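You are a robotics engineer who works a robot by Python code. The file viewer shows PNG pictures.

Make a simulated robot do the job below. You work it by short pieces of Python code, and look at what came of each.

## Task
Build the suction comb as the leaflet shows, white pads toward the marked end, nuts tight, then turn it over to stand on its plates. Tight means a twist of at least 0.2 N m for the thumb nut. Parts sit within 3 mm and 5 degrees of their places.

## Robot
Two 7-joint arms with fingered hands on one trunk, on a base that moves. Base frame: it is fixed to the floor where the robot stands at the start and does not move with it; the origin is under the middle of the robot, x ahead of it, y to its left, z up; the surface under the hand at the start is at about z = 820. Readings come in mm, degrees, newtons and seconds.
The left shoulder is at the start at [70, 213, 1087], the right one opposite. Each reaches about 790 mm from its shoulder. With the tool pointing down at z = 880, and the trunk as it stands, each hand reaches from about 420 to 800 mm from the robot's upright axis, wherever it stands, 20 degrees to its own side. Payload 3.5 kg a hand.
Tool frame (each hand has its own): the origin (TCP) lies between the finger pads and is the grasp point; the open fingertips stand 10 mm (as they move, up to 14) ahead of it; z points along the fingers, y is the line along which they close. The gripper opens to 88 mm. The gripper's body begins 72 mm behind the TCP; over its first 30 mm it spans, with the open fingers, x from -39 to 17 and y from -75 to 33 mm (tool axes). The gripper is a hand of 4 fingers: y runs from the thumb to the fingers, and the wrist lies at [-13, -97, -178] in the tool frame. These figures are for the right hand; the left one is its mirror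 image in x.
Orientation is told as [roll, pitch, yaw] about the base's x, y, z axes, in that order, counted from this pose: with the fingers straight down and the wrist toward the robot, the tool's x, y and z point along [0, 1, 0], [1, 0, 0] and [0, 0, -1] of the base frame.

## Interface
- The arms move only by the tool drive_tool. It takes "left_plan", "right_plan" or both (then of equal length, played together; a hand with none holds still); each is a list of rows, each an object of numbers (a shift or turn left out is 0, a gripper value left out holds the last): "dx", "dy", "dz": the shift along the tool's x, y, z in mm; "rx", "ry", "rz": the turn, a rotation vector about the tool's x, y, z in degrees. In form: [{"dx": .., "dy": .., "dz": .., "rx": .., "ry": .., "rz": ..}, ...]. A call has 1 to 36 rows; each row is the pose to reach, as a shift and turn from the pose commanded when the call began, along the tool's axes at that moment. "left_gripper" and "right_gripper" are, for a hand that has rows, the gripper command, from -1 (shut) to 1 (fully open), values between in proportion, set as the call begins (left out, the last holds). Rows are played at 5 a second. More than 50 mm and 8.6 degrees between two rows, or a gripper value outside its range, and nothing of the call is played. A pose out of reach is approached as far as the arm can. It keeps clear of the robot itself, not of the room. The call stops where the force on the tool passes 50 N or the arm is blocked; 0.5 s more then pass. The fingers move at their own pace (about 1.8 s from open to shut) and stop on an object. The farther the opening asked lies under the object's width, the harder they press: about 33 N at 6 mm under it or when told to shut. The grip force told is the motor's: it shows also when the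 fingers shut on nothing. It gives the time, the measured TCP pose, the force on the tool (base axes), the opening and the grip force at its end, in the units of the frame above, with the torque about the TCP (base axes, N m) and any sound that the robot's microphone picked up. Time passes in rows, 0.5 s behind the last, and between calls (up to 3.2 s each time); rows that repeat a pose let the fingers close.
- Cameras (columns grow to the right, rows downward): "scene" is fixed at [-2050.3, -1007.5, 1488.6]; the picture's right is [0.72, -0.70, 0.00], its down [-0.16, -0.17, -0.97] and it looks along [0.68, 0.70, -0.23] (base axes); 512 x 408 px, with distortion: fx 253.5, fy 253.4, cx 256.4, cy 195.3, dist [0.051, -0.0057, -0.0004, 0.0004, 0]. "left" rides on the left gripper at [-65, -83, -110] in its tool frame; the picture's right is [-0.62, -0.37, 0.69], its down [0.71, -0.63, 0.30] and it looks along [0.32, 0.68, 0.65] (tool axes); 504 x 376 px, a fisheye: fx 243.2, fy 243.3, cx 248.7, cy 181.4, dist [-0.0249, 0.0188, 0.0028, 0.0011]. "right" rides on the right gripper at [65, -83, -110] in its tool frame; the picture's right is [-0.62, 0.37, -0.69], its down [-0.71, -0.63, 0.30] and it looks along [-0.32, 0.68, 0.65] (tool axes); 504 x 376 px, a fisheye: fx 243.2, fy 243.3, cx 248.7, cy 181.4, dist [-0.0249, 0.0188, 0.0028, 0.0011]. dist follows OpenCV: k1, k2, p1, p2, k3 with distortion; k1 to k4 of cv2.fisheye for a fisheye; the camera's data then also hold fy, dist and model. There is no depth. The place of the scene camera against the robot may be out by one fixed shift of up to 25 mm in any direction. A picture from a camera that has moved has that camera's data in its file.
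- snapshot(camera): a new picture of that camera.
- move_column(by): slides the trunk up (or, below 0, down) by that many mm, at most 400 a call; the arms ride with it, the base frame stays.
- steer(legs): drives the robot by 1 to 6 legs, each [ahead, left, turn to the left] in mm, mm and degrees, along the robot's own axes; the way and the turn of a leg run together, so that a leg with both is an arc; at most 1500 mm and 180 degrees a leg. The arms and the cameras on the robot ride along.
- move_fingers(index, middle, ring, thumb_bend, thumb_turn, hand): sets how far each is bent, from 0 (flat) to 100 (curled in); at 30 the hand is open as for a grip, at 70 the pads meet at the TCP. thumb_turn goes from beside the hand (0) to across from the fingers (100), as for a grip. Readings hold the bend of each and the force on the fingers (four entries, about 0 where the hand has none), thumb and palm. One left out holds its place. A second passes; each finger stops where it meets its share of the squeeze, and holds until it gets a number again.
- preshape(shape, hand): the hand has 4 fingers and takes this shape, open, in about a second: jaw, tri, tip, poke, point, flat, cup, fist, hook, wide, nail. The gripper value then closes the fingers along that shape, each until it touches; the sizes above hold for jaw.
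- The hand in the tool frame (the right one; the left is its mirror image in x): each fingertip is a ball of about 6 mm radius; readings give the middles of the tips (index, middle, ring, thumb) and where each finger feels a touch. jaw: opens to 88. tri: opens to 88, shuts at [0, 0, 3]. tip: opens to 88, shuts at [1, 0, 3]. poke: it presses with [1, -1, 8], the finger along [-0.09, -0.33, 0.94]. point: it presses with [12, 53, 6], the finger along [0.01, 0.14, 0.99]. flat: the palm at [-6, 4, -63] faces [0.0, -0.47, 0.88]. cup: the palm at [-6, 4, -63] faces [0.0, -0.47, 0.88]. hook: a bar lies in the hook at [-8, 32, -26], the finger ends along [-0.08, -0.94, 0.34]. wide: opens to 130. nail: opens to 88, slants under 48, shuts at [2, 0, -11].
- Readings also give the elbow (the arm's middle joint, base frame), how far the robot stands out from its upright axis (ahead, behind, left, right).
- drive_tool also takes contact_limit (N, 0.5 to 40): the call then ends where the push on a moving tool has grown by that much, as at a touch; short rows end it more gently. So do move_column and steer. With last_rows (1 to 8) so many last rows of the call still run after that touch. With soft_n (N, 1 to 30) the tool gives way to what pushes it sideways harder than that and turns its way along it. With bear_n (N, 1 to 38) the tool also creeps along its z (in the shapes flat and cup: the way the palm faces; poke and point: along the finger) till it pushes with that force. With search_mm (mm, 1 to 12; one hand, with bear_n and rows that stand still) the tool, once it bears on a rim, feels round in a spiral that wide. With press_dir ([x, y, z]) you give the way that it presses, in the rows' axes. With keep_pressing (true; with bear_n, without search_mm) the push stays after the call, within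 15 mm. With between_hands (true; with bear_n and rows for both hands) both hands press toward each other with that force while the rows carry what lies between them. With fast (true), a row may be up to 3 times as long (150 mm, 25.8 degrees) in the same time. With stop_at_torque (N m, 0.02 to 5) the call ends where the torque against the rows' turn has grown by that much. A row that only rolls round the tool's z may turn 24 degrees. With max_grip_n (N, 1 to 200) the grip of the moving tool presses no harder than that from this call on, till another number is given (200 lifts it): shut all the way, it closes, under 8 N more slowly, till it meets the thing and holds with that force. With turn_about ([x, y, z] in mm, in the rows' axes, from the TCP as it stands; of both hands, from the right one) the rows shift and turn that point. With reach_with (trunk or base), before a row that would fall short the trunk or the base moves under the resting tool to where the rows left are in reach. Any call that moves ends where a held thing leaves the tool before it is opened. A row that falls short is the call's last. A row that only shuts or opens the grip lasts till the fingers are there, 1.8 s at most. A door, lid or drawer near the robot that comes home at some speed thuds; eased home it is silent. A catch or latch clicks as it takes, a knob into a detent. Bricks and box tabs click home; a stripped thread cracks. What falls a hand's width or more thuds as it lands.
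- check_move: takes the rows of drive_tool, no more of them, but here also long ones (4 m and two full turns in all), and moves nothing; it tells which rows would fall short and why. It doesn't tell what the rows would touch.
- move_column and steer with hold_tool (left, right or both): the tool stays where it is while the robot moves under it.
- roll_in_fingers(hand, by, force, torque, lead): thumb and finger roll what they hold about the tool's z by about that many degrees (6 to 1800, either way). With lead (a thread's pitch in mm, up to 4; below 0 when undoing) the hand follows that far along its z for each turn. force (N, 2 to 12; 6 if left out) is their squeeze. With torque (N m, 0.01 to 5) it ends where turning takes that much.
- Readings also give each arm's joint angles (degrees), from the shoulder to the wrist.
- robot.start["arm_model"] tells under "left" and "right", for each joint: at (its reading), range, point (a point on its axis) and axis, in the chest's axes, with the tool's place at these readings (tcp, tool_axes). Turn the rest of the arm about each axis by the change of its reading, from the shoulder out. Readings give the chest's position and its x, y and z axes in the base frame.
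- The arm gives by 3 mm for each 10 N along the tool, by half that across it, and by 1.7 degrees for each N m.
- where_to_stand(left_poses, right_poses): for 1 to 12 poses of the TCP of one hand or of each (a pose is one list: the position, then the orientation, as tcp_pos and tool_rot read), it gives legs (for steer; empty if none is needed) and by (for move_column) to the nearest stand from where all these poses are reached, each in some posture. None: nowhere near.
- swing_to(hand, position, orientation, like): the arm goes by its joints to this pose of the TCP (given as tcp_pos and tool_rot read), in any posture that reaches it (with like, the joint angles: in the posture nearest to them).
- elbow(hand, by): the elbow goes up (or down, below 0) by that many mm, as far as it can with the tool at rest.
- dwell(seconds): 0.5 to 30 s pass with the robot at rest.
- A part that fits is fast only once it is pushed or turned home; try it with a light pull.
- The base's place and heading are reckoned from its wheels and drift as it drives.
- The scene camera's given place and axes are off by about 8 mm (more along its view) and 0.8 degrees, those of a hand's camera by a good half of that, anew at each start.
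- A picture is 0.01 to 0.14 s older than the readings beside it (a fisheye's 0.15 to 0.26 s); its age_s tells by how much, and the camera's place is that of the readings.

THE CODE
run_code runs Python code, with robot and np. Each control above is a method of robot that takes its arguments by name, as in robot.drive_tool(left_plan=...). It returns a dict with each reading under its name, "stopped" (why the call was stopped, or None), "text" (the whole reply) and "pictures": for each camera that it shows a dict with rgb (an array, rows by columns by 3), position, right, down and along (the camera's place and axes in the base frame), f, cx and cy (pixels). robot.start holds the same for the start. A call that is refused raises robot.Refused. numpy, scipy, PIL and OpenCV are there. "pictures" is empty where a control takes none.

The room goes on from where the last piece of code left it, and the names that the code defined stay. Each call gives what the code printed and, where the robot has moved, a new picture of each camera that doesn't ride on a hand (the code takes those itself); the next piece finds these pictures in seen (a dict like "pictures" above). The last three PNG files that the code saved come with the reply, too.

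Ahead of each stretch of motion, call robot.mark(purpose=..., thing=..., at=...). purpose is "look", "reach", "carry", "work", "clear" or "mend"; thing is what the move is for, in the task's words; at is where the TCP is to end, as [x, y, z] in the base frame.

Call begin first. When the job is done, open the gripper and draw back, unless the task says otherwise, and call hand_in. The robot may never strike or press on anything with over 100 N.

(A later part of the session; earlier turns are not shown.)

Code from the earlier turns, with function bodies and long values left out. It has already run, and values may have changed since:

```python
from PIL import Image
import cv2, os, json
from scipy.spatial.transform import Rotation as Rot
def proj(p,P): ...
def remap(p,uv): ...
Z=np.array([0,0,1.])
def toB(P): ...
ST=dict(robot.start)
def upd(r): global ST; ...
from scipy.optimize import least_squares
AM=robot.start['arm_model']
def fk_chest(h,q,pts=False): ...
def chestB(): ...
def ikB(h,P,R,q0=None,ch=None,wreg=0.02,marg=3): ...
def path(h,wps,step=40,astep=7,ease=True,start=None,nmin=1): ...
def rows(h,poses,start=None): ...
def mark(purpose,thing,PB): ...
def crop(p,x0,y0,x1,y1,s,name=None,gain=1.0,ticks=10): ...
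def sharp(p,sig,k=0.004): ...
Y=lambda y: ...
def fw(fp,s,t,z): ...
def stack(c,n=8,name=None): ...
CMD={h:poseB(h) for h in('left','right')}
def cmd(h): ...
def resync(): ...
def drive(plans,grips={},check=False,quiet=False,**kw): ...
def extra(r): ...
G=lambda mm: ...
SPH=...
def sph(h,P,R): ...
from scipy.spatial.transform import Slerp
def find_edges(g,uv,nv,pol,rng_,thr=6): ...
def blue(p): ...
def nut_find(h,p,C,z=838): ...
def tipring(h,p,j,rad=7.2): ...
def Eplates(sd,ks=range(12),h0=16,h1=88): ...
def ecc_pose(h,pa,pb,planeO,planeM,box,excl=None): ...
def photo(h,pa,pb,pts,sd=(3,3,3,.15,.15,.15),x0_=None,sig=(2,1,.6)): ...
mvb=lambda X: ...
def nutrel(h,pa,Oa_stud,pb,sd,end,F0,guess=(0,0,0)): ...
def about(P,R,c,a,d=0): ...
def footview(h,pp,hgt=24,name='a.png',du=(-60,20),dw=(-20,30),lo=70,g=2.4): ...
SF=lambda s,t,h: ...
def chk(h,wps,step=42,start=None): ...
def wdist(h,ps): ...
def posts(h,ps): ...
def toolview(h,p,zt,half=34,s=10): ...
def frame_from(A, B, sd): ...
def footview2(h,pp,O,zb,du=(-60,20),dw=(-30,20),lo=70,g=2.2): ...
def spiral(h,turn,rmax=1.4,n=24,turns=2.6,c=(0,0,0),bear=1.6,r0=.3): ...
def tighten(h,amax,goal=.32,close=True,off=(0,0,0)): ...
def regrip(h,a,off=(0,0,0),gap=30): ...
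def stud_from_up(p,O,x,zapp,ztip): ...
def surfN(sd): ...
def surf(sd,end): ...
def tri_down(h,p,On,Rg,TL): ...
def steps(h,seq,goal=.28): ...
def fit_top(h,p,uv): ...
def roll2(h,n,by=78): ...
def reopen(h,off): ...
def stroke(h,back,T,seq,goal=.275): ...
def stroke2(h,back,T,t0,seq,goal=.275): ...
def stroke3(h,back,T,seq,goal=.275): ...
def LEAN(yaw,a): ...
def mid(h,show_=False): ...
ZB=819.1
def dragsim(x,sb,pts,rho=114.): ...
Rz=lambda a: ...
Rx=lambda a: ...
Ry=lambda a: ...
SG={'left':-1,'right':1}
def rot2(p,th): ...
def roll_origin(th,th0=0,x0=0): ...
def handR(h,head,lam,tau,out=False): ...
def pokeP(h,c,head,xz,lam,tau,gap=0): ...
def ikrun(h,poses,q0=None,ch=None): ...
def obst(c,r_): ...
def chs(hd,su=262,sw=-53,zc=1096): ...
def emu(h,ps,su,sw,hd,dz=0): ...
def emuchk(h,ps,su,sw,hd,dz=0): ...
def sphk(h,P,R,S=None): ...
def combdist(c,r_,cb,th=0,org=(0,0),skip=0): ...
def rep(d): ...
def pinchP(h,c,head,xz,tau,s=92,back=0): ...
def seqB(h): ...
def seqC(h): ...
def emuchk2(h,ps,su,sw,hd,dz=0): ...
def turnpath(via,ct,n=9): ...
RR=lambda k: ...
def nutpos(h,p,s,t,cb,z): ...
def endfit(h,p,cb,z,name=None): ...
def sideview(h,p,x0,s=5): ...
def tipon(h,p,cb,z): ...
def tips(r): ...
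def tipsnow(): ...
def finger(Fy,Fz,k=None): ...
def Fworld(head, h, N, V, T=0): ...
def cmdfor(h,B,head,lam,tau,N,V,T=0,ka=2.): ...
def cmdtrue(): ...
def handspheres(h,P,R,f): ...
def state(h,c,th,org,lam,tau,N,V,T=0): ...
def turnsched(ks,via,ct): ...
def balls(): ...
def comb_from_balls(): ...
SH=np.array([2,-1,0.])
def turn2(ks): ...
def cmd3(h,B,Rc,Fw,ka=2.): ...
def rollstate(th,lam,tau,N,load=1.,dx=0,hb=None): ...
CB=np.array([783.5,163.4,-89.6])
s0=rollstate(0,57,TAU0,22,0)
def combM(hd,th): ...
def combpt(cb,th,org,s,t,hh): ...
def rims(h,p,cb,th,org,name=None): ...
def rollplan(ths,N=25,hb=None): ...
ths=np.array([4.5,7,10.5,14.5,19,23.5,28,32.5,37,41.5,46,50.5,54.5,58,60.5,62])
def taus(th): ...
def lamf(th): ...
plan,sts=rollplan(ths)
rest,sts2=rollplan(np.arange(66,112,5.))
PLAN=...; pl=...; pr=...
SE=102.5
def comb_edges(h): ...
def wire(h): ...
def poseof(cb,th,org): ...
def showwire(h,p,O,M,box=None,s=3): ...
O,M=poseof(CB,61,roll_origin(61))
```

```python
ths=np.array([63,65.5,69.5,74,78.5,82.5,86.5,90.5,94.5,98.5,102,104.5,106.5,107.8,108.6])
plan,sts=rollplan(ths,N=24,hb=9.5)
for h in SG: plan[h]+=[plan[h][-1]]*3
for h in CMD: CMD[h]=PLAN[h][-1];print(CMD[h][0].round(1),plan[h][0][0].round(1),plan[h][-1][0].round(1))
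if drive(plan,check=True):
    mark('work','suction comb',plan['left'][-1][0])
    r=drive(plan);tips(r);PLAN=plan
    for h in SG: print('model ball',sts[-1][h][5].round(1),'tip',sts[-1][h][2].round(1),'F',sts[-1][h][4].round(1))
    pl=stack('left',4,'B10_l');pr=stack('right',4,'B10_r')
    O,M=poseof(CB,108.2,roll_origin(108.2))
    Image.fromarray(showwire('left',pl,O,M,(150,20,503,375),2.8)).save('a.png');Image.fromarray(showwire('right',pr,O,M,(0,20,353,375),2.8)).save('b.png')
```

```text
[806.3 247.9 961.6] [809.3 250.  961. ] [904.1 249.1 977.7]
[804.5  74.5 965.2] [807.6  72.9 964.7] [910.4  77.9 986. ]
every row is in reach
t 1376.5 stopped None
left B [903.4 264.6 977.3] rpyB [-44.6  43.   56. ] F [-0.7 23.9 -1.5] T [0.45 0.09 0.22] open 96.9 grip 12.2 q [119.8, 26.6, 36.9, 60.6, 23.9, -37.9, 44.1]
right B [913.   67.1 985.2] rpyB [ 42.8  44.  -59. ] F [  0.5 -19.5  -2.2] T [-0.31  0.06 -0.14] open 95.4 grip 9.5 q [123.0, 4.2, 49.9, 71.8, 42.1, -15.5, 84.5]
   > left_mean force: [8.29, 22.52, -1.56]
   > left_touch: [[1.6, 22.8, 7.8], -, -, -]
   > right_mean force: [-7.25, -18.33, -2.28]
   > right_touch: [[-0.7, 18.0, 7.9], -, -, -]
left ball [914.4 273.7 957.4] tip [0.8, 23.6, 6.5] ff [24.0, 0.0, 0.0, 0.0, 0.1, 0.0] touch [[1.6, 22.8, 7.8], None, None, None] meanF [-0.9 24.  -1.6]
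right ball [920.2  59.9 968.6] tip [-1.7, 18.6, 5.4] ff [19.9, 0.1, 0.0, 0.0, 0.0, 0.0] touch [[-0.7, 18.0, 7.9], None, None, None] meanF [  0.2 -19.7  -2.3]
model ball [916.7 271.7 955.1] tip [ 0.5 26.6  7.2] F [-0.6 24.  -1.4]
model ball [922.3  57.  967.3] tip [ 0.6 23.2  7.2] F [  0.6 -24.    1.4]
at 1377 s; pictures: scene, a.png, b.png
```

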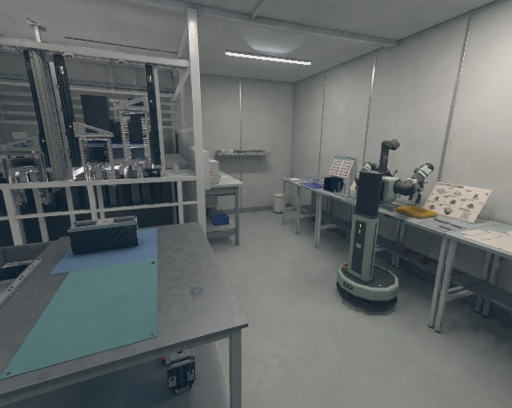

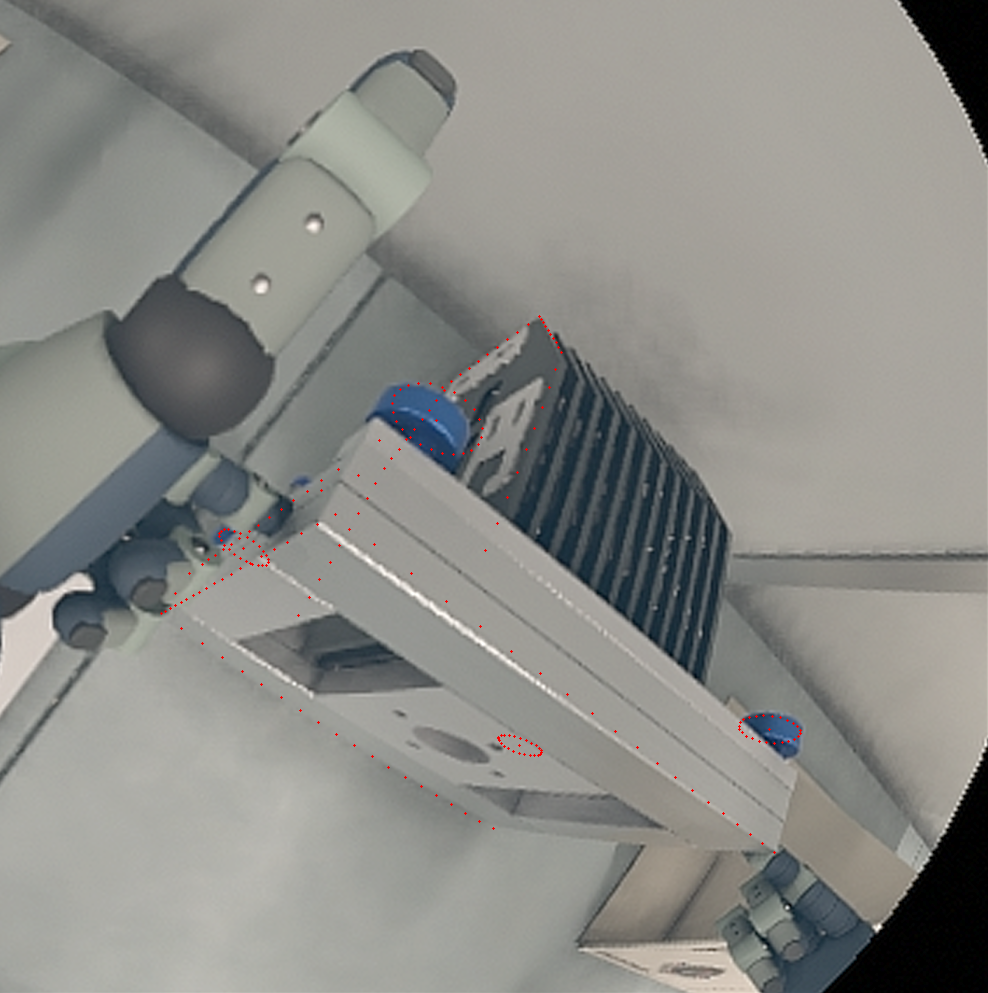

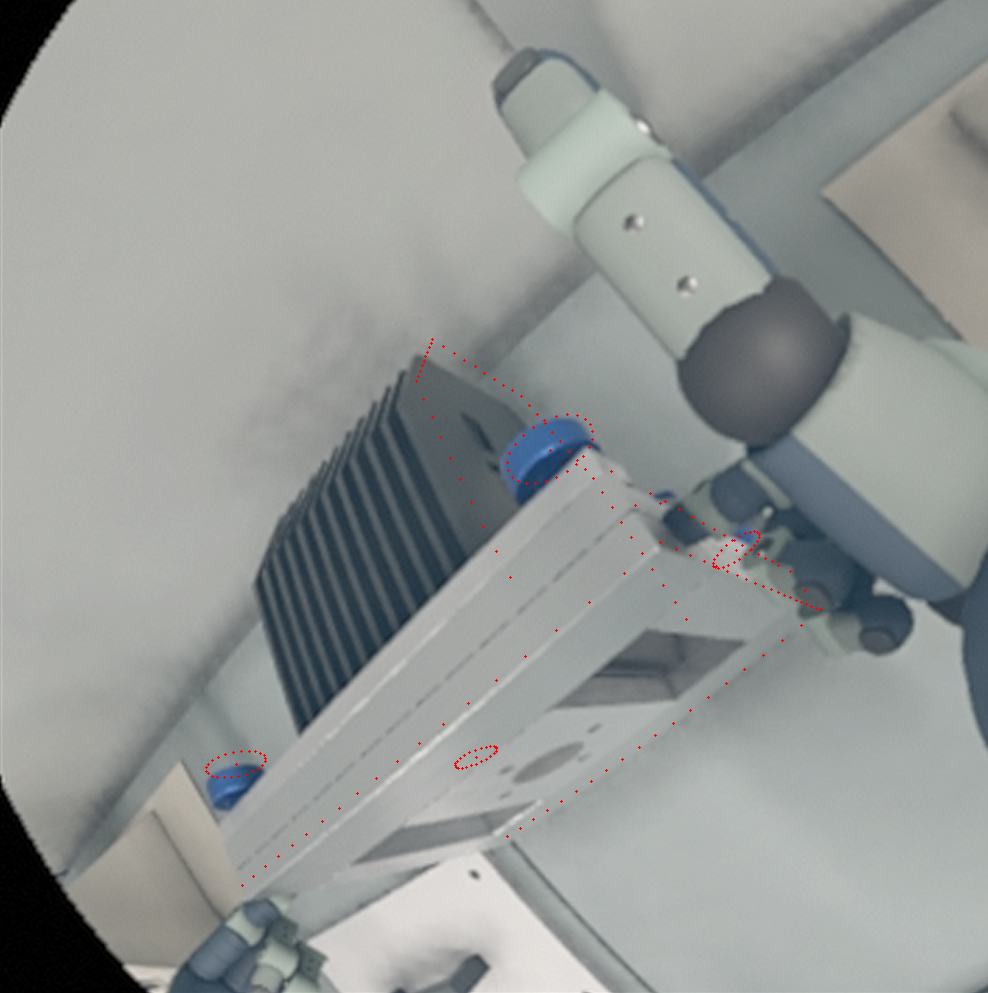

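```python
def planeview(p,O,M,hh=0,s0=-120,s1=120,t0=-95,t1=95,sc=3.6,grid=20,sh=.6):
    ss=s0+np.arange(int((s1-s0)*sc))/sc;tt=t0+np.arange(int((t1-t0)*sc))/sc;S,T=np.meshgrid(ss,tt);Q=np.stack([S,T,np.full_like(S,hh)],-1)@M.T+O
    im=remap(sharp(p,sh),proj(p,Q)).astype(np.float32);lo,hi=np.percentile(im[im.sum(-1)>0],[1,99.5]);im=np.ascontiguousarray(np.clip((im-lo)/(hi-lo)*255,0,255).astype(np.uint8))
    if grid:
        for a in np.arange(np.ceil(s0/grid)*grid,s1,grid):
            cv2.putText(im,str(int(a)),(int((a-s0)*sc)-10,12),0,.4,(255,0,0),1)
            for b in np.arange(np.ceil(t0/grid)*grid,t1,grid): cv2.drawMarker(im,(int(round((a-s0)*sc)),int(round((b-t0)*sc))),(255,0,0),cv2.MARKER_CROSS,5,1)
        for b in np.arange(np.ceil(t0/grid)*grid,t1,grid): cv2.putText(im,str(int(b)),(2,int((b-t0)*sc)+4),0,.4,(255,0,0),1)
    return im
# pose from hand-picked corners (crop pixels of the two pictures above)
Lp={(-SE,-80.3,0):(318,522),(SE,-80.3,0):(779,851),(-SE,80.3,0):(172,607),(-SE,-80.3,22):(343,481),(SE,-80.3,22):(787,822)}
Rp={(SE,-80.3,0):(659,549),(-SE,-80.3,0):(253,899),(SE,-80.3,22):(632,511),(-SE,80.3,0):(497,838),(-SE,-80.3,22):(236,871)}
def fitpts(sets,O,M,sd=(8,8,8,3,3,3)):
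    def mv_(x): return O+x[:3],Rot.from_rotvec(np.radians(x[3:])).as_matrix()@M
    def f(x):
        o,m=mv_(x);return np.r_[np.concatenate([(proj(p,np.array(list(d.keys()))@m.T+o)-(np.array(list(d.values()))/s+[x0,y0])).ravel() for p,d,x0,y0,s in sets])/.7,x/np.array(sd)]
    so=least_squares(f,np.zeros(6));o,m=mv_(so.x);print('O',o.round(1),'head',np.degrees(np.arctan2(m[1,0],m[0,0])).round(1),'roll',np.degrees(np.arctan2(-m[2,1],m[2,2])).round(1),'s-tilt',np.degrees(m[2,0]).round(1),'res',(so.fun[:-6]*.7).round(1));return o,m
print(O.round(1))
Ol,Ml=fitpts([(pl,Lp,150,20,2.8)],O,M);Or,Mr=fitpts([(pr,Rp,0,20,2.8)],O,M)
Image.fromarray(np.hstack([planeview(pl,Ol,Ml),planeview(pr,Or,Mr)])).save('a.png')
```

```text
[893.2 164.2 914.3]
O [892.5 160.6 909.9] head -89.1 roll 104.9 s-tilt 2.7 res [-3.7  5.1 -3.1  4.7  1.9  2.8  4.3 -6.8  0.2 -5.5]
O [891.9 175.9 900.3] head -87.4 roll 104.1 s-tilt -5.0 res [ 3.7  4.1  2.6  3.4 -4.4 -4.4 -1.6  2.1 -0.  -5.2]
at 1377 s; pictures: a.png
```

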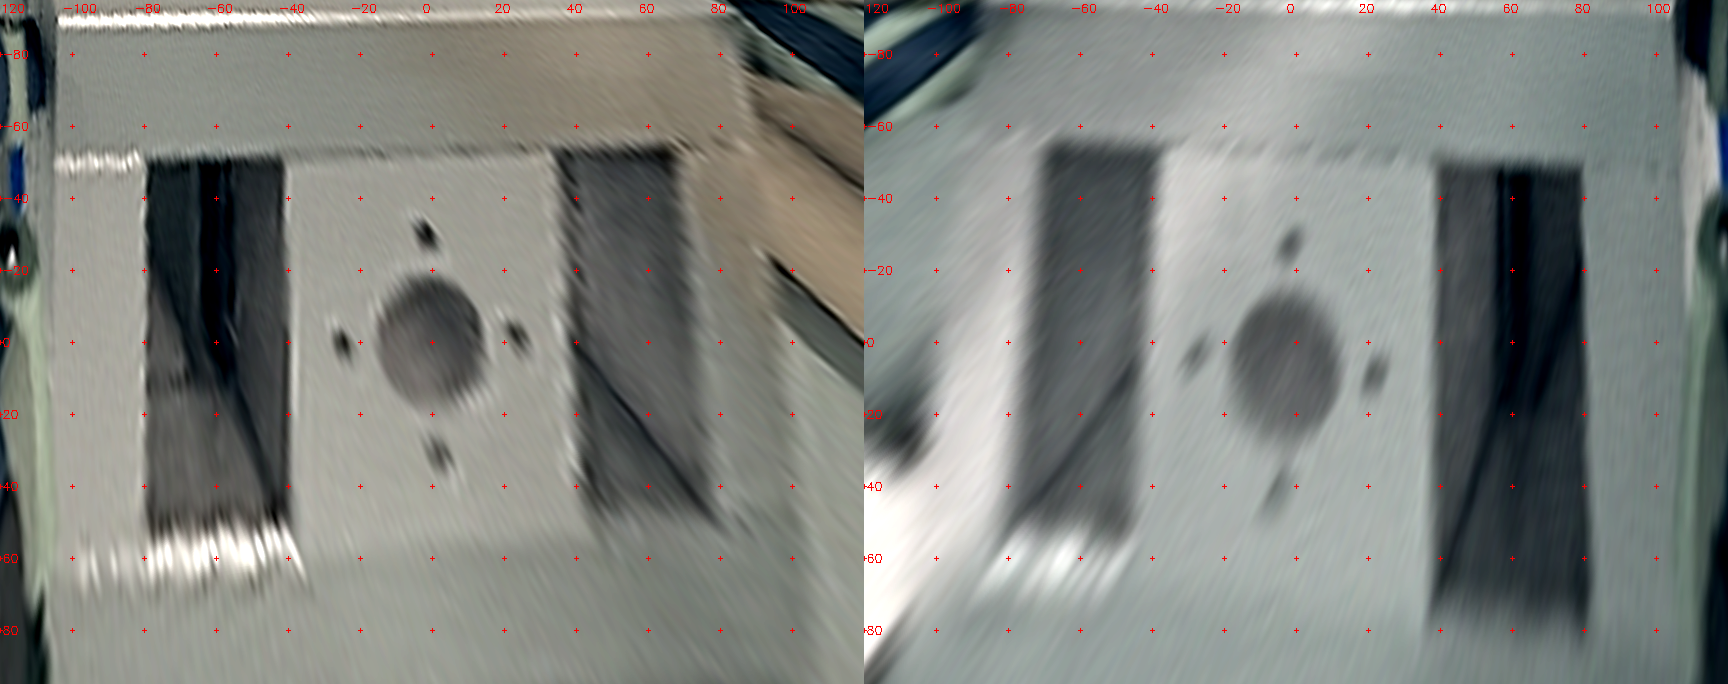

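```python
TH0=107.8;CB=np.array([782.5,165,-89.3]);ORG=roll_origin(TH0)
TC,HC,SC=3.,12.,89.
def pinchC(h,xz,tau,back=0,cb=None,ds=0):
    cb=CB if cb is None else cb;R=handR(h,cb[2],0,tau,out=True);B=fw(cb,SG[h]*(SC+ds),xz[0],ZB+xz[1]);return B-R@np.array([0,-1.5,3+back]),R
X0=ORG+rot2((TC,HC),TH0);print(X0, CB[0]+X0[0])
def elbowpt(h,q,ch=None):
    c,Rc=ch or chestB();A=AM[h];T=np.eye(3);o=np.zeros(3);pts=[]
    for i in range(7):
        p=T@np.array(A['point'][i])+o;pts.append(p);ax=T@np.array(A['axis'][i]);Q=Rot.from_rotvec(ax*np.radians(q[i]-A['at'][i])).as_matrix();T=Q@T;o=Q@(o-p)+p
    return np.array(pts)@Rc.T+c
for h in SG: print(h,elbowpt(h,ST[h+'_joint angles']).round()[3],toB(ST[h+'_elbow']).round())
def longway(R0,R1,Rmid,k):
    rv=Rot.from_matrix(R1@R0.T).as_rotvec();alt=rv-2*np.pi*rv/np.linalg.norm(rv)
    rv=min((rv,alt),key=lambda v:Rot.from_matrix(Rot.from_rotvec(v/2).as_matrix()@R0@Rmid.T).magnitude());return Rot.from_rotvec(rv*k).as_matrix()@R0,np.degrees(np.linalg.norm(rv))
TR={}
for h in SG:
    R0=PLAN[h][-1][1];P0=np.array([820,165-SG[h]*128,985.]);P1,R1=pinchC(h,X0,60,back=42)
    ps=[(P0+(P1-P0)*k**2,longway(R0,R1,Y(0),k)[0]) for k in np.linspace(0,1,9)]+[pinchC(h,X0,60)]+[pinchC(h,(X0[0]+dx,z),tau) for dx,z,tau in((-15,125,45),(-40,160,30),(-50,150,15))]
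    TR[h]=ps;print(h,longway(R0,R1,Y(0),1)[1].round(),wdist(h,ps));q=np.array(ST[h+'_joint angles'])
    for P,R in ps:
        q,e=ikB(h,P,R,q,wreg=.01);J=elbowpt(h,q);wr_=P+R@np.array([-13*SG[h],-97,-178]);fa=np.linspace(wr_,J[3],8);c_,r_=sph(h,P,R)
        print('  ',P.round(),q.round(),round(e,1),'elbow',J[3].round(),rep(obst(np.vstack([c_,fa])-SH,np.r_[r_,np.full(8,50)])),rep(combdist(c_[1:],r_[1:],CB,TH0,ORG)))
```

```text
[119.5269618   88.52335054] 902.026961801055
left [ 516.  331. 1209.] [ 513.  324. 1209.]
right [ 623. -200. 1242.] [ 622. -206. 1241.]
left 192.0 [473 463 451 440 432 429 433 444 460 497 505 521 554]
   [820. 293. 985.] [133.  42.  33.  83.  26. -32.  39.] 0.0 elbow [ 443.  387. 1233.] {} {}
   [821. 292. 984.] [136.  40.  28.  87.  21. -24.  21.] 0.0 elbow [ 440.  381. 1246.] {} {}
   [823. 291. 982.] [138.  39.  24.  92.  14. -15.   2.] 0.0 elbow [ 437.  376. 1255.] {} {}
   [826. 287. 977.] [139.  38.  20.  95.   6.  -8. -19.] 0.0 elbow [ 436.  374. 1259.] {} {}
   [830. 283. 971.] [139.  37.  16.  98.  -4.  -2. -41.] 0.0 elbow [ 439.  373. 1257.] {} {'frame': 42}
   [836. 278. 964.] [137.  36.  13.  98. -15.   1. -65.] 0.0 elbow [ 447.  372. 1251.] {} {'frame': 35}
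   [844. 271. 954.] [133.  35.  10.  96. -26.  -0. -88.] 0.0 elbow [ 460.  369. 1240.] {'posts': 29} {'stack': 43, 'frame': 32}
   [852. 263. 943.] [ 128.   32.    7.   92.  -36.   -4. -110.] 0.0 elbow [ 479.  362. 1227.] {'posts': 11} {'stack': 32, 'frame': 28}
   [862. 253. 930.] [ 123.   28.    5.   85.  -45.   -9. -129.] 0.0 elbow [ 500.  351. 1210.] {'posts': 38} {'stack': 23, 'frame': 23}
   [898. 254. 909.] [ 113.   26.   10.   72.  -45.  -12. -125.] 0.0 elbow [ 523.  342. 1173.] {'handle': 35} {'stack': -15, 'frame': -19, 'nut': 43, 'fit': 10}
   [884. 254. 946.] [ 122.   24.    9.   70.  -37.  -28. -110.] 0.0 elbow [ 514.  331. 1212.] {} {'stack': 4, 'frame': 3, 'nut': 39, 'fit': 41}
   [859. 253. 982.] [126.  24.  13.  65. -32. -47. -98.] 0.0 elbow [ 508.  325. 1230.] {} {'stack': 34, 'frame': 33}
   [850. 253. 972.] [117.  22.  22.  50. -25. -67. -90.] 0.0 elbow [ 531.  317. 1196.] {} {'stack': 34, 'frame': 34}
right 195.0 [404 406 405 402 399 399 401 409 423 457 463 478 509]
   [820.  37. 985.] [132.  16.  53. 103.  44.  -3.  95.] 0.0 elbow [ 604. -263. 1277.] {} {}
   [821.  38. 984.] [135.  10.  49. 102.  44.  -1.  77.] 0.0 elbow [ 591. -235. 1293.] {} {}
   [823.  40. 982.] [138.   4.  45. 103.  42.   4.  60.] 0.0 elbow [ 578. -207. 1303.] {} {}
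   [826.  43. 977.] [140.  -2.  40. 104.  39.  11.  42.] 0.0 elbow [ 566. -182. 1309.] {} {}
   [831.  47. 971.] [141.  -7.  36. 105.  34.  18.  24.] 0.0 elbow [ 556. -158. 1309.] {} {}
   [837.  53. 964.] [142. -12.  30. 106.  26.  26.   4.] 0.0 elbow [ 548. -136. 1305.] {} {'frame': 38}
   [845.  60. 954.] [141. -18.  23. 106.  14.  33. -19.] 0.0 elbow [ 543. -114. 1297.] {} {'frame': 34}
   [854.  69. 943.] [139. -20.  16. 104.  -1.  37. -47.] 0.0 elbow [ 549. -104. 1284.] {} {'stack': 33, 'frame': 29}
   [864.  78. 930.] [134. -20.  10. 100. -15.  36. -78.] 0.0 elbow [ 565. -104. 1266.] {'tray': 42} {'stack': 23, 'frame': 23}
   [900.  79. 909.] [126. -19.   6.  90. -17.  32. -79.] 0.0 elbow [ 590. -107. 1236.] {'tray': 27} {'stack': -15, 'frame': -19, 'nut': 43, 'fit': 10}
   [886.  79. 946.] [134. -15.   8.  88. -20.  10. -71.] 0.0 elbow [ 578. -129. 1271.] {} {'stack': 4, 'frame': 3, 'nut': 39, 'fit': 41}
   [862.  78. 982.] [137. -10.  11.  83. -23. -11. -63.] 0.0 elbow [ 572. -152. 1290.] {} {'stack': 34, 'frame': 33}
   [852.  78. 972.] [130.  -6.  15.  71. -25. -29. -56.] 0.0 elbow [ 600. -168. 1265.] {} {'stack': 34, 'frame': 34}
at 1377 s; pictures: none, as the robot has not moved
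```

```python
CBn=CB.copy();CB=np.array([783.5,163.4,-89.6])
rel_=[rollstate(108.6,lamf(108.6),taus(108.6),N,1,hb=9.5) for N in(19,12,5,0)];CB=CBn
plan={}
for h in SG:
    CMD[h]=PLAN[h][-1];ps=[s[h][0] for s in rel_];P,R=ps[-1];o=np.array([0,-SG[h],0.])
    ps+=[(P+7*o,R)]+path(h,[(P+12*o+[-25,0,6],R),(np.array([838,165-SG[h]*124,992.]),R)],24,7,True,(P+7*o,R));plan[h]=ps;print(h,[p_[0].round().tolist() for p_ in ps])
    print(rep({k:min(obst(*sphk(h,*p_))[k] for p_ in ps) for k in('leaf','posts','tray')}))
n=max(len(v) for v in plan.values())
for h in SG: plan[h]+=[plan[h][-1]]*(n-len(plan[h]))
if drive(plan,check=True):
    mark('clear','suction comb',plan['left'][-1][0])
    r=drive(plan);resync()
    for h in SG: CMD[h]=plan[h][-1]
    mark('reach','suction comb',plan['left'][-1][0])
    for h in('right','left'):
        r=upd(robot.preshape(shape='tip',hand=h));print(h,r[h+'_fingertips'],r[h+'_bend'],r['stopped']);extra(r)
    pl=stack('left',6,'C0_l');pr=stack('right',6,'C0_r');O,M=poseof(CB,TH0,ORG)
    Image.fromarray(showwire('left',pl,O,M,(150,20,503,375),2.8)).save('a.png');Image.fromarray(showwire('right',pr,O,M,(0,20,353,375),2.8)).save('b.png')
```

```text
left [[908.0, 258.0, 971.0], [911.0, 265.0, 963.0], [913.0, 270.0, 958.0], [914.0, 274.0, 956.0], [914.0, 281.0, 956.0], [904.0, 283.0, 958.0], [886.0, 286.0, 963.0], [870.0, 287.0, 973.0], [854.0, 288.0, 982.0], [843.0, 289.0, 989.0], [838.0, 289.0, 992.0]]
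{}
right [[914.0, 70.0, 980.0], [917.0, 63.0, 974.0], [918.0, 58.0, 970.0], [919.0, 55.0, 968.0], [919.0, 48.0, 968.0], [909.0, 46.0, 971.0], [891.0, 43.0, 975.0], [874.0, 42.0, 981.0], [856.0, 42.0, 986.0], [843.0, 41.0, 990.0], [838.0, 41.0, 992.0]]
{'leaf': 37}
every row is in reach
t 1379.2 stopped None
left B [837.7 287.2 991.9] rpyB [-45.9  43.7  53.4] F [ 0.  -0.1 -0.4] T [ 0.03 -0.04  0.05] open 88.3 grip 0.1 q [130.9, 38.6, 33.7, 78.7, 25.6, -34.1, 40.3]
right B [837.7  42.1 993.3] rpyB [ 44.  45. -57.] F [-0.1  0.8  0.5] T [0. 0. 0.] open 88.9 grip 0.1 q [131.0, 14.4, 53.7, 97.6, 43.9, -5.8, 93.0]
right [[-0.3, 46.9, 2.8], [-6.6, -3.3, -39.2], [-20.5, -5.3, -46.5], [6.6, -49.3, 1.6]] [32.0, 93.0, 95.0, 35.0, 94.0] None
left [[-0.1, 48.8, 1.9], [6.9, -2.9, -40.1], [21.1, -6.3, -46.0], [-9.9, -51.2, 1.4]] [31.0, 93.0, 95.0, 35.0, 91.0] None
at 1383 s; pictures: scene, a.png, b.png
```

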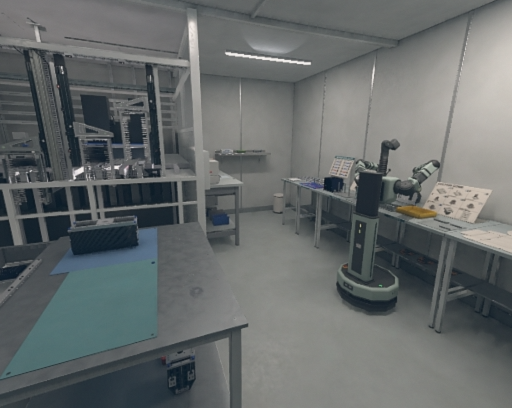

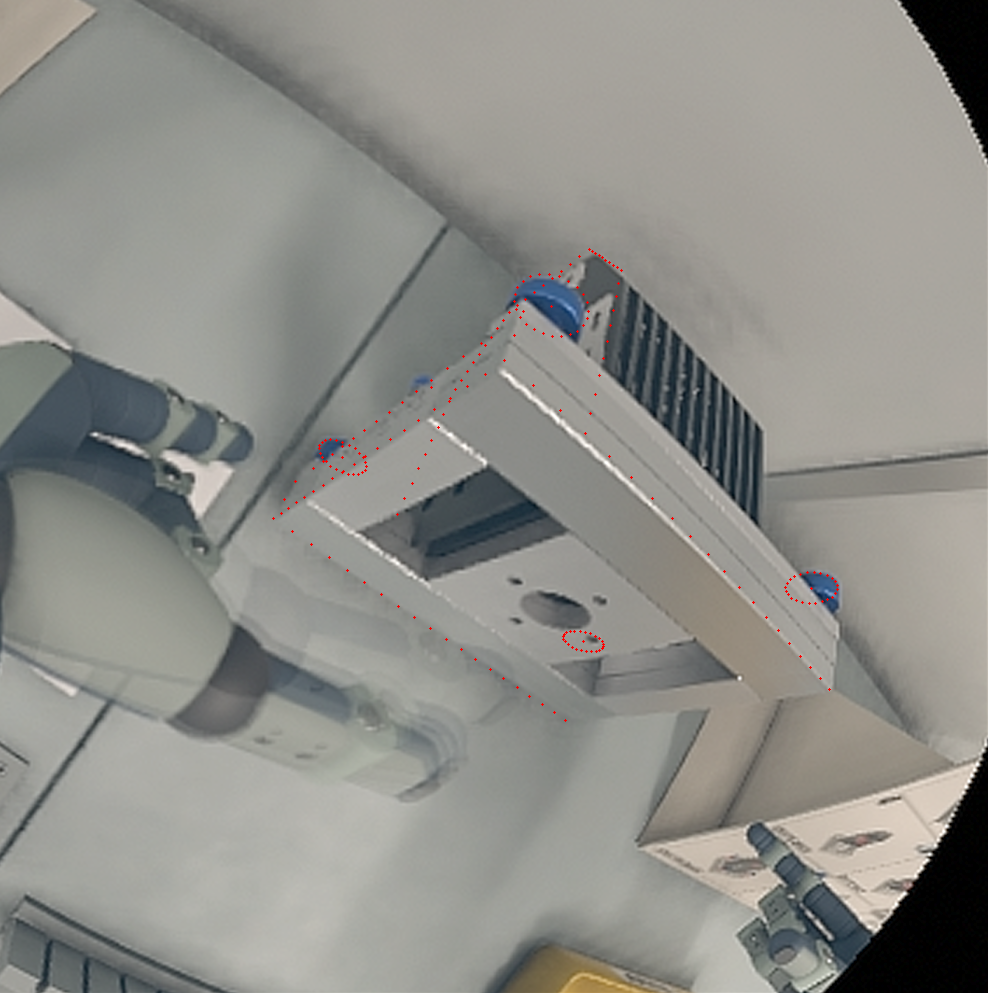

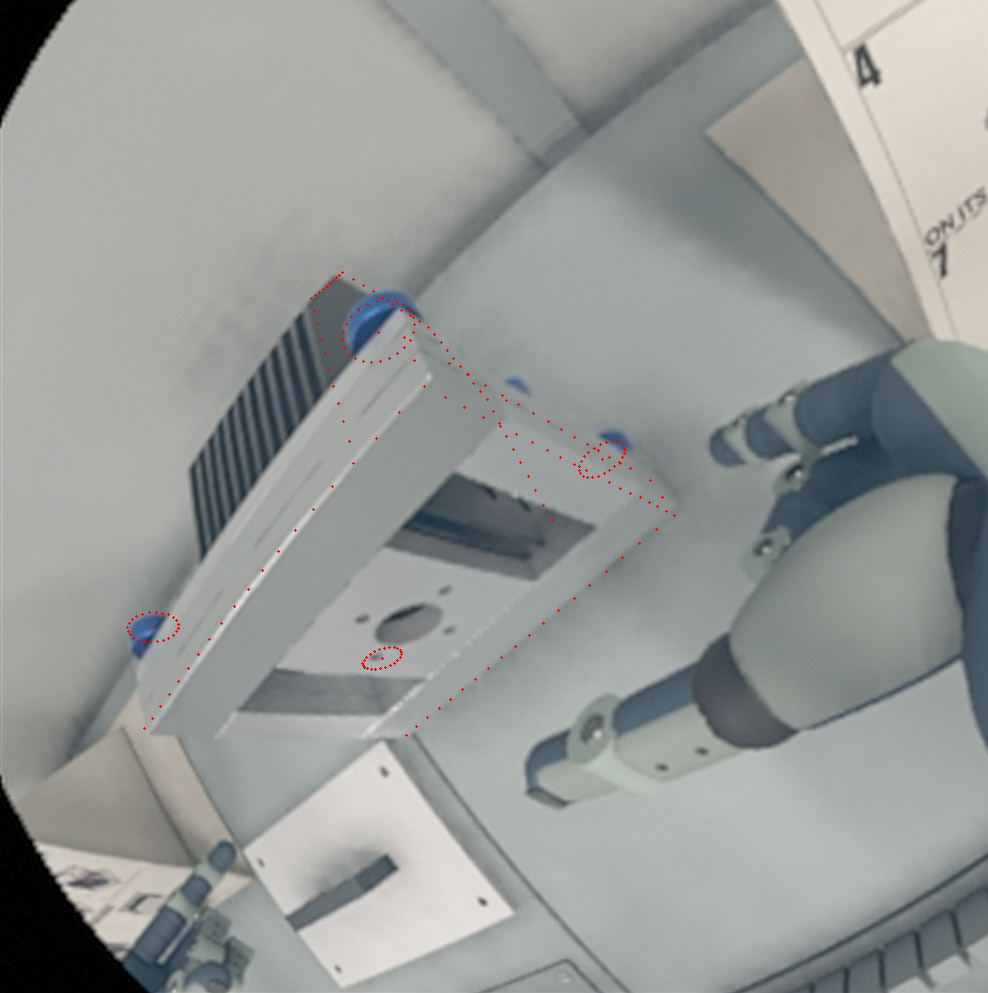

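```python
pl=stack('left',6,'C0_l')
Image.fromarray(np.hstack([planeview(pl,O,M,sh=.45),planeview(pr,O,M)])).save('a.png')
```

```text
at 1385 s; pictures: a.png
```

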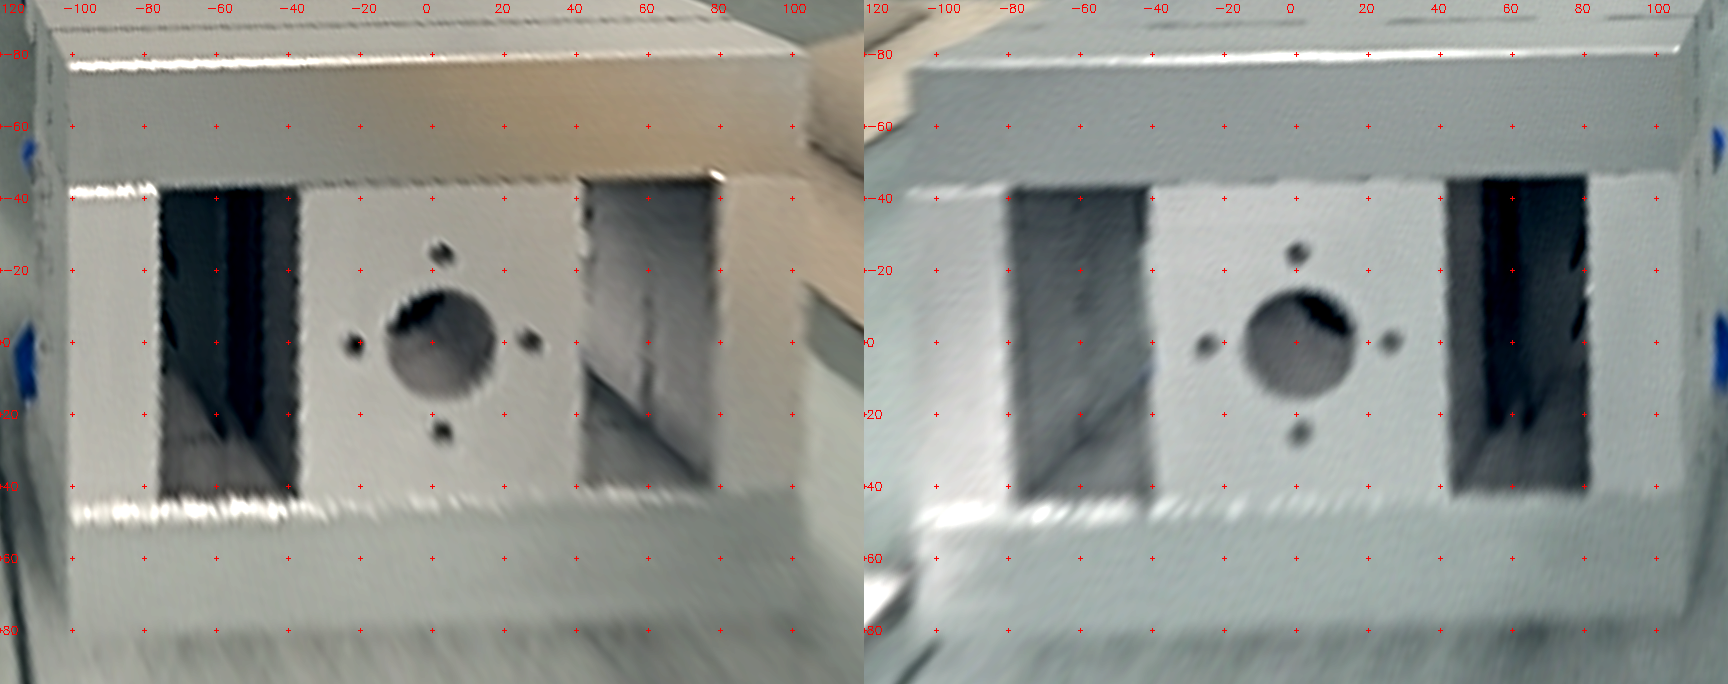

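```python
WI,WO,WT_,SE=40.,79.,44.,104.5
def back_edges():
    Q=[];N=[];T=[]
    for g in(-1,1):
        for t in np.linspace(-40,40,17): Q+=[(g*WI,t,0),(g*WO,t,0)];N+=[(g,0,0),(-g,0,0)];T+=[1*g,2*g]
        for s in np.linspace(44,75,8): Q+=[(g*s,-WT_,0),(g*s,WT_,0)];N+=[(0,1,0),(0,-1,0)];T+=[3*g,4*g]
    for a in np.radians(np.arange(0,360,15)): Q.append((15.3*np.cos(a),15.3*np.sin(a),0));N.append((-np.cos(a),-np.sin(a),0));T.append(5)
    for c in((25,0),(-25,0),(0,25),(0,-25)):
        for a in np.radians(np.arange(0,360,60)): Q.append((c[0]+3.2*np.cos(a),c[1]+3.2*np.sin(a),0));N.append((-np.cos(a),-np.sin(a),0));T.append(6)
    return np.array(Q,float),np.array(N,float),np.array(T)
def backfit(p,O0,M0,sd=(5,5,5,2,2,2),rgs=(5,3,2,1.4),keep=None,verbose=True):
    Q,N,T=back_edges()
    if keep is not None: m=keep(Q,T);Q,N,T=Q[m],N[m],T[m]
    g=p['rgb'].astype(np.float32).mean(-1);x=np.zeros(6);mvd=lambda x:(O0+x[:3],Rot.from_rotvec(np.radians(x[3:])).as_matrix()@M0)
    for rg_ in rgs:
        O,M=mvd(x);P_=Q@M.T+O;uv=proj(p,P_);tv=proj(p,P_+.2*np.cross(Z,N)@M.T)-uv;nv=np.stack([tv[:,1],-tv[:,0]],1);nv/=np.linalg.norm(nv,axis=1)[:,None];nv*=np.sign(((proj(p,P_+.2*N@M.T)-uv)*nv).sum(1))[:,None]
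        t,ok,b=find_edges(g,uv,nv,-np.ones(len(Q)),rg_,5);ok&=(np.linalg.norm(uv-[248.7,181.4],axis=1)<245)&(uv[:,1]>4)&(uv[:,1]<371);tg=uv+t[:,None]*nv
        def f(y):
            o,m=mvd(y);return np.r_[((proj(p,Q[ok]@m.T+o)-tg[ok])*nv[ok]).sum(1)/.4,y/np.array(sd)]
        so=least_squares(f,x,loss='cauchy',f_scale=1.5);x=so.x
    O,M=mvd(x);res=so.fun[:-6]*.4;ro=np.degrees(np.arctan2(-M[2,1],M[2,2]))%360
    if verbose: print('O',O.round(1),'head',np.degrees(np.arctan2(M[1,0],M[0,0])).round(1),'roll',ro.round(1),'s-tilt',np.degrees(M[2,0]).round(1),{int(j):(int((T[ok]==j).sum()),round(float(np.median(res[T[ok]==j])),1)) for j in np.unique(T[ok])})
    return O,M,Q[ok]@M.T+O
print(O.round(1))
Ol,Ml,_=backfit(pl,O+[0,-2,0],M);Or,Mr,_=backfit(pr,O,M)
OC=(Ol+Or)/2;MC=Slerp([0,1],Rot.from_matrix(np.array([Ml,Mr])))(.5).as_matrix()
SC=91.7;HDC=np.degrees(np.arctan2(MC[1,0],MC[0,0]))
def pinchO(h,O,M,tau,back=0,t=None,hh=None,head=None):
    R=handR(h,HDC if head is None else head,0,tau,out=True);B=O+M@np.array([SG[h]*SC,TC if t is None else t,HC if hh is None else hh]);return B-R@np.array([0,-1.2,3+back]),R
plan={}
for h in SG:
    P0,R0=cmd(h);P1,R1=pinchO(h,OC,MC,60,back=36);wv=np.r_[.4,.8,np.ones(23),.7,.35];ks=np.cumsum(wv)/wv.sum()
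    plan[h]=[(P0+(P1-P0)*np.array([k**2,k**1.5,k**4])+[-14*np.sin(np.pi*k),0,0],longway(R0,R1,Y(0),k)[0]) for k in ks]
    os_=[{**obst(sph(h,*p_)[0]-SH,SPH[:,3]),**combdist(*sph(h,*p_),CB,TH0,ORG)} for p_ in plan[h]];print(h,P1.round(1),rep({k:min(o[k] for o in os_) for k in os_[0]}))
print(min((np.linalg.norm(sph('left',*a)[0][:,None]-sph('right',*b)[0][None],axis=2)-SPH[:,3][:,None]-SPH[:,3][None]).min() for a,b in zip(plan['left'],plan['right'])).round())
ext={h:[pinchO(h,OC,MC,60)]+[pinchC(h,(X0[0]+dx,z),tau) for dx,z,tau in((-15,125,45),(-40,160,30),(-50,150,15))] for h in SG}
drive({h:plan[h]+ext[h] for h in SG},check=True)
```

```text
[891.5 166.3 914.1]
O [891.5 164.2 914.7] head -88.3 roll 107.4 s-tilt -0.2 {-4: (8, -0.6), -3: (8, 0.2), -2: (17, -0.0), -1: (17, -0.0), 1: (15, -0.1), 2: (17, -0.1), 3: (8, 0.3), 4: (8, -0.4), 5: (24, 0.1), 6: (24, 0.0)}
O [890.9 163.6 916.5] head -88.6 roll 107.5 s-tilt 0.5 {-4: (8, -0.5), -3: (8, 0.2), -2: (17, -0.1), -1: (17, -0.3), 1: (17, -0.1), 2: (17, -0.1), 3: (8, 0.3), 4: (8, -0.3), 5: (24, -0.0), 6: (24, 0.0)}
left [865.6 253.7 928.5] {'posts': 16, 'stack': 19, 'frame': 14, 'fit': 34}
right [870.4  72.8 928.9] {'tray': 39, 'stack': 19, 'frame': 12, 'fit': 32}
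65.0
left hand would fall short: row 25 (row 25: joint 3, 7 at its end (1 is at the shoulder); short by 2.0 mm and 3.0 degrees; another posture of the arm reaches the last pose; with reach_with the robot looks for a place from which the rows are in reach)
right hand would fall short: row 29, 30, 31 (row 29: joint 3, 7 at its end (1 is at the shoulder); short by 24.0 mm and 11.0 degrees; another posture of the arm reaches the last pose; with reach_with the robot looks for a place from which the rows are in reach)
left fingertips at the last pose, as now bent (base frame): [[865.0, -132.0, 971.0], [880.0, -83.0, 1013.0], [893.0, -84.0, 1023.0], [902.0, -39.0, 972.0]]
right fingertips at the last pose, as now bent (base frame): [[835.0, -209.0, 971.0], [813.0, -255.0, 1013.0], [822.0, -262.0, 1023.0], [799.0, -300.0, 972.0]]
at 1387 s; pictures: scene
```

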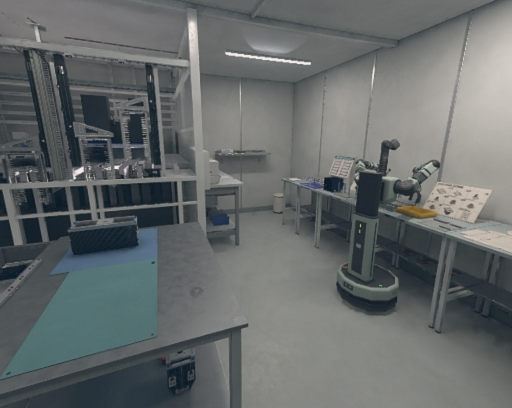

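```python
def mkplan(h,tau,back=36,n=23,fwd=-14,mid=None):
    P0,R0=cmd(h);P1,R1=pinchO(h,OC,MC,tau,back=back);wv=np.r_[.4,.8,np.ones(n),.7,.35];ks=np.cumsum(wv)/wv.sum()
    return [(P0+(P1-P0)*np.array([k**2,k**1.5,k**4])+[fwd*np.sin(np.pi*k),0,0],longway(R0,R1,Y(0),k)[0]) for k in ks]
def ck(h,ps): return robot.check_move(**{h+'_plan':rows(h,ps,CMD[h])})['text'].split('\n')[0][:210]
for tau in(60,52,45):
    for h in SG:
        p0=mkplan(h,tau)[1::2]+mkplan(h,tau)[-1:];e=[pinchO(h,OC,MC,tau)]+[pinchC(h,(X0[0]+dx,z),t_) for dx,z,t_ in((-4,100,tau-4),(-10,112,tau-9),(-18,128,tau-15),(-28,145,33),(-40,160,28),(-45,160,21),(-50,150,15))]
        print(tau,h,len(p0),ck(h,p0+e))
print(ST['left_joint angles'],ST['right_joint angles'])
```

```text
60 left 14 every row is in reach
60 right 14 right hand would fall short: row 17, 18, 19, 20, 21 (row 17: joint 3, 7 at its end (1 is at the shoulder); short by 9.0 mm and 3.0 degrees; another posture of the arm reaches the last pose; with reach_with the 
52 left 14 every row is in reach
52 right 14 right hand would fall short: row 13, 14, 16, 17, 18, 19, 20, 21 (row 13: joint 3, 7 at its end (1 is at the shoulder); short by 1.0 mm and 18.0 degrees; another posture of the arm reaches the last pose; with re
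45 left 14 every row is in reach
45 right 14 right hand would fall short: row 13, 14, 15, 16, 17, 18, 19, 20, 21 (row 13: joint 3, 7 at its end (1 is at the shoulder); short by 1.0 mm and 30.0 degrees; another posture of the arm reaches the last pose; wit
[131.0, 38.7, 33.6, 78.7, 25.6, -34.2, 40.2] [131.0, 14.4, 53.7, 97.6, 43.9, -5.8, 92.9]
at 1390 s; pictures: scene
```

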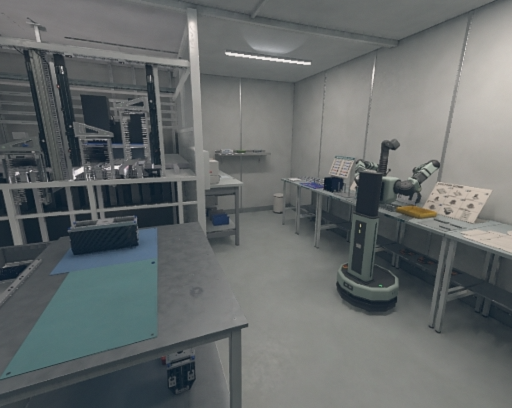

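```python
def manifold(h,P,R,q0,ch=None):
    c,Rc=ch or chestB();Pc=Rc.T@(P-c);Rt=Rc.T@R;out=[]
    for sgn in(1,-1):
        q=np.array(q0,float);prev=None
        for i in range(30):
            def f(q):
                p,r=fk_chest(h,q);return np.r_[p-Pc,Rot.from_matrix(r@Rt.T).as_rotvec()*300]
            J=np.array([(f(q+e*.01)-f(q))/.01 for e in np.eye(7)]).T;nv=np.linalg.svd(J)[2][-1]
            nv*=(sgn*np.sign(nv[2]) if prev is None else np.sign(nv@prev));prev=nv;qs=q+nv*14
            q=least_squares(lambda x:np.r_[f(x),.001*(x-qs)],qs).x;out.append((sgn*(i+1),q.round(),elbowpt(h,q)[3].round()))
    return sorted(out,key=lambda a:a[0])
for h,q0 in(('right',[126,-19,6,90,-17,32,-79]),('left',[113,26,10,72,-45,-12,-125])):
    P,R=pinchO(h,OC,MC,60)
    for i,q,e in manifold(h,P,R,q0)[::2]:
        rg=np.array(AM[h]['range'])
        if (np.maximum(rg[:,0]-q,q-rg[:,1])<15).all(): print(h,i,q,e)
```

```text
right -2 [126. -32. -11.  89. -26.  36. -64.] [ 559.  -58. 1221.]
right 1 [124. -11.  12.  90. -15.  30. -89.] [ 606. -140. 1236.]
right 3 [ 119.    2.   28.   90.   -7.   28. -105.] [ 633. -196. 1219.]
right 5 [ 111.   13.   45.   91.    2.   28. -120.] [ 652. -243. 1182.]
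right 7 [ 100.   21.   63.   90.    9.   29. -135.] [ 660. -277. 1134.]
right 9 [  87.   25.   82.   90.   17.   31. -149.] [ 660. -295. 1081.]
right 11 [  74.   25.  101.   90.   23.   34. -163.] [ 651. -298. 1027.]
right 13 [  61.   22.  120.   89.   28.   38. -177.] [ 635. -287.  975.]
left -30 [ 69. -17. -95.  64.  70.  97.  78.] [571. 161. 996.]
left -28 [ 69. -22. -97.  71.  51.  98.  60.] [570. 138. 999.]
left -26 [  68.  -25. -103.   75.   30.   98.   43.] [567. 122. 998.]
left -24 [  67.  -26. -109.   77.    8.   98.   27.] [565. 116. 996.]
left -22 [  66.  -25. -116.   77.  -14.   98.   11.] [565. 117. 994.]
left -20 [  66.  -23. -121.   74.  -35.   98.   -5.] [567. 126. 996.]
left -18 [  68.  -20. -125.   69.  -56.   98.  -22.] [ 572.  142. 1004.]
left -16 [  72.  -17. -125.   62.  -75.   97.  -40.] [ 578.  161. 1020.]
left -14 [  78.  -14. -115.   54.  -88.   89.  -57.] [ 584.  178. 1047.]
left -12 [ 85. -12. -98.  52. -91.  74. -69.] [ 587.  189. 1077.]
left -10 [ 93. -10. -78.  53. -89.  57. -78.] [ 587.  202. 1105.]
left -8 [100.  -6. -59.  56. -85.  41. -85.] [ 582.  219. 1132.]
left -6 [106.   0. -41.  60. -78.  25. -94.] [ 574.  243. 1155.]
left -4 [ 110.    8.  -24.   64.  -69.   11. -103.] [ 560.  273. 1172.]
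left -2 [ 113.   17.   -7.   69.  -58.   -2. -114.] [ 542.  307. 1180.]
left 1 [ 113.   31.   18.   74.  -37.  -14. -131.] [ 511.  357. 1170.]
left 3 [ 109.   39.   35.   77.  -21.  -18. -143.] [ 493.  382. 1150.]
left 5 [ 101.   45.   53.   78.   -6.  -20. -154.] [ 479.  399. 1124.]
left 7 [  92.   48.   72.   77.    8.  -20. -165.] [ 471.  408. 1095.]
left 9 [  82.   49.   92.   77.   21.  -18. -174.] [ 467.  409. 1065.]
left 11 [  71.   47.  112.   75.   34.  -15. -184.] [ 467.  402. 1035.]
at 1390 s; pictures: none, as the robot has not moved
```

```python
FULL={h:mkplan(h,60) for h in SG}
nA=16
for h in SG:
    q=np.array(ST[h+'_joint angles'])
    for P,R in FULL[h][:nA]: q,e=ikB(h,P,R,q,wreg=.01)
    print(h,'least-change guess',q.round())
plan={h:FULL[h][:nA] for h in SG}
if drive(plan,check=True):
    mark('reach','suction comb',FULL['left'][-1][0])
    r=drive(plan,{h:G(40) for h in SG});print({h:toB(ST[h+'_elbow']).round() for h in SG})
    for h in SG: print(ck(h,FULL[h][nA:]+[pinchO(h,OC,MC,60)]+[pinchC(h,(X0[0]+dx,z),t_) for dx,z,t_ in((-4,100,56),(-10,112,51),(-18,128,45),(-28,145,37),(-40,160,30),(-45,160,22),(-50,150,15))]))
```

```text
left least-change guess [140.  35.  13.  99. -12.   0. -58.]
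right least-change guess [144. -11.  32. 105.  27.  23.   6.]
every row is in reach
t 1395.7 stopped None
left B [833.1 271.7 984.4] rpyB [  5.9 -23.  -24.3] F [-0.2  0.4 -0.4] T [-0.    0.01  0.02] open 40.2 grip 0.1 q [140.6, 35.4, 13.2, 99.3, -10.8, -0.3, -58.3]
right B [837.1  57.  984.9] rpyB [ -5.6 -24.6  24.2] F [0.7 0.5 0.3] T [-0.01  0.01 -0.02] open 39.3 grip 0.1 q [143.9, -10.4, 32.9, 105.4, 28.5, 22.7, 6.7]
{'left': array([ 436.,  366., 1266.]), 'right': array([ 540., -152., 1316.])}
every row is in reach
every row is in reach
at 1396 s; pictures: scene
```

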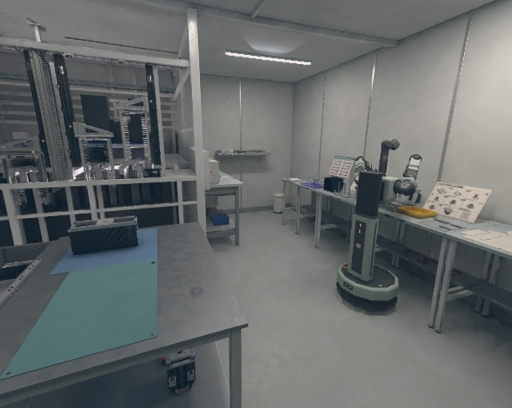

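```python
plan={h:FULL[h][nA:]+[FULL[h][-1]]*3 for h in SG}
for h in SG: CMD[h]=FULL[h][nA-1]
r=drive(plan);print({h:toB(ST[h+'_elbow']).round() for h in SG})
for h in SG: print(r[h+'_fingertips'])
pl=stack('left',6,'C1_l');pr=stack('right',6,'C1_r')
Image.fromarray(np.hstack([cv2.resize(p['rgb'].astype(np.uint8),None,fx=1.8,fy=1.8,interpolation=cv2.INTER_CUBIC) for p in(pl,pr)])).save('a.png')
Image.fromarray(np.hstack([planeview(pl,OC,MC,sh=.45),planeview(pr,OC,MC)])).save('b.png')
```

```text
t 1398.7 stopped None
left B [864.4 253.1 928.6] rpyB [ 59.9  -0.2 -88.9] F [ 0.6 -0.4  0.3] T [0.   0.02 0.  ] open 40.2 grip 0.0 q [122.2, 28.4, 4.6, 84.8, -45.1, -8.5, -128.6]
right B [869.4  72.4 930.5] rpyB [-60.1   0.   91. ] F [-0.7  1.4  0.8] T [-0.01  0.01  0.  ] open 39.3 grip 0.0 q [130.9, -9.8, 17.7, 100.0, -10.7, 34.1, -88.8]
   > left_mean force: [-0.3, -0.04, 0.07]
{'left': array([ 498.,  346., 1212.]), 'right': array([ 588., -151., 1268.])}
[[0.2, 25.9, 3.3], [7.1, -3.5, -39.0], [21.1, -6.3, -46.0], [-0.4, -27.4, 2.2]]
[[-0.1, 25.0, 4.1], [-6.6, -3.3, -39.2], [-20.5, -5.3, -46.5], [-0.2, -27.1, 3.0]]
at 1399 s; pictures: scene, a.png, b.png
```

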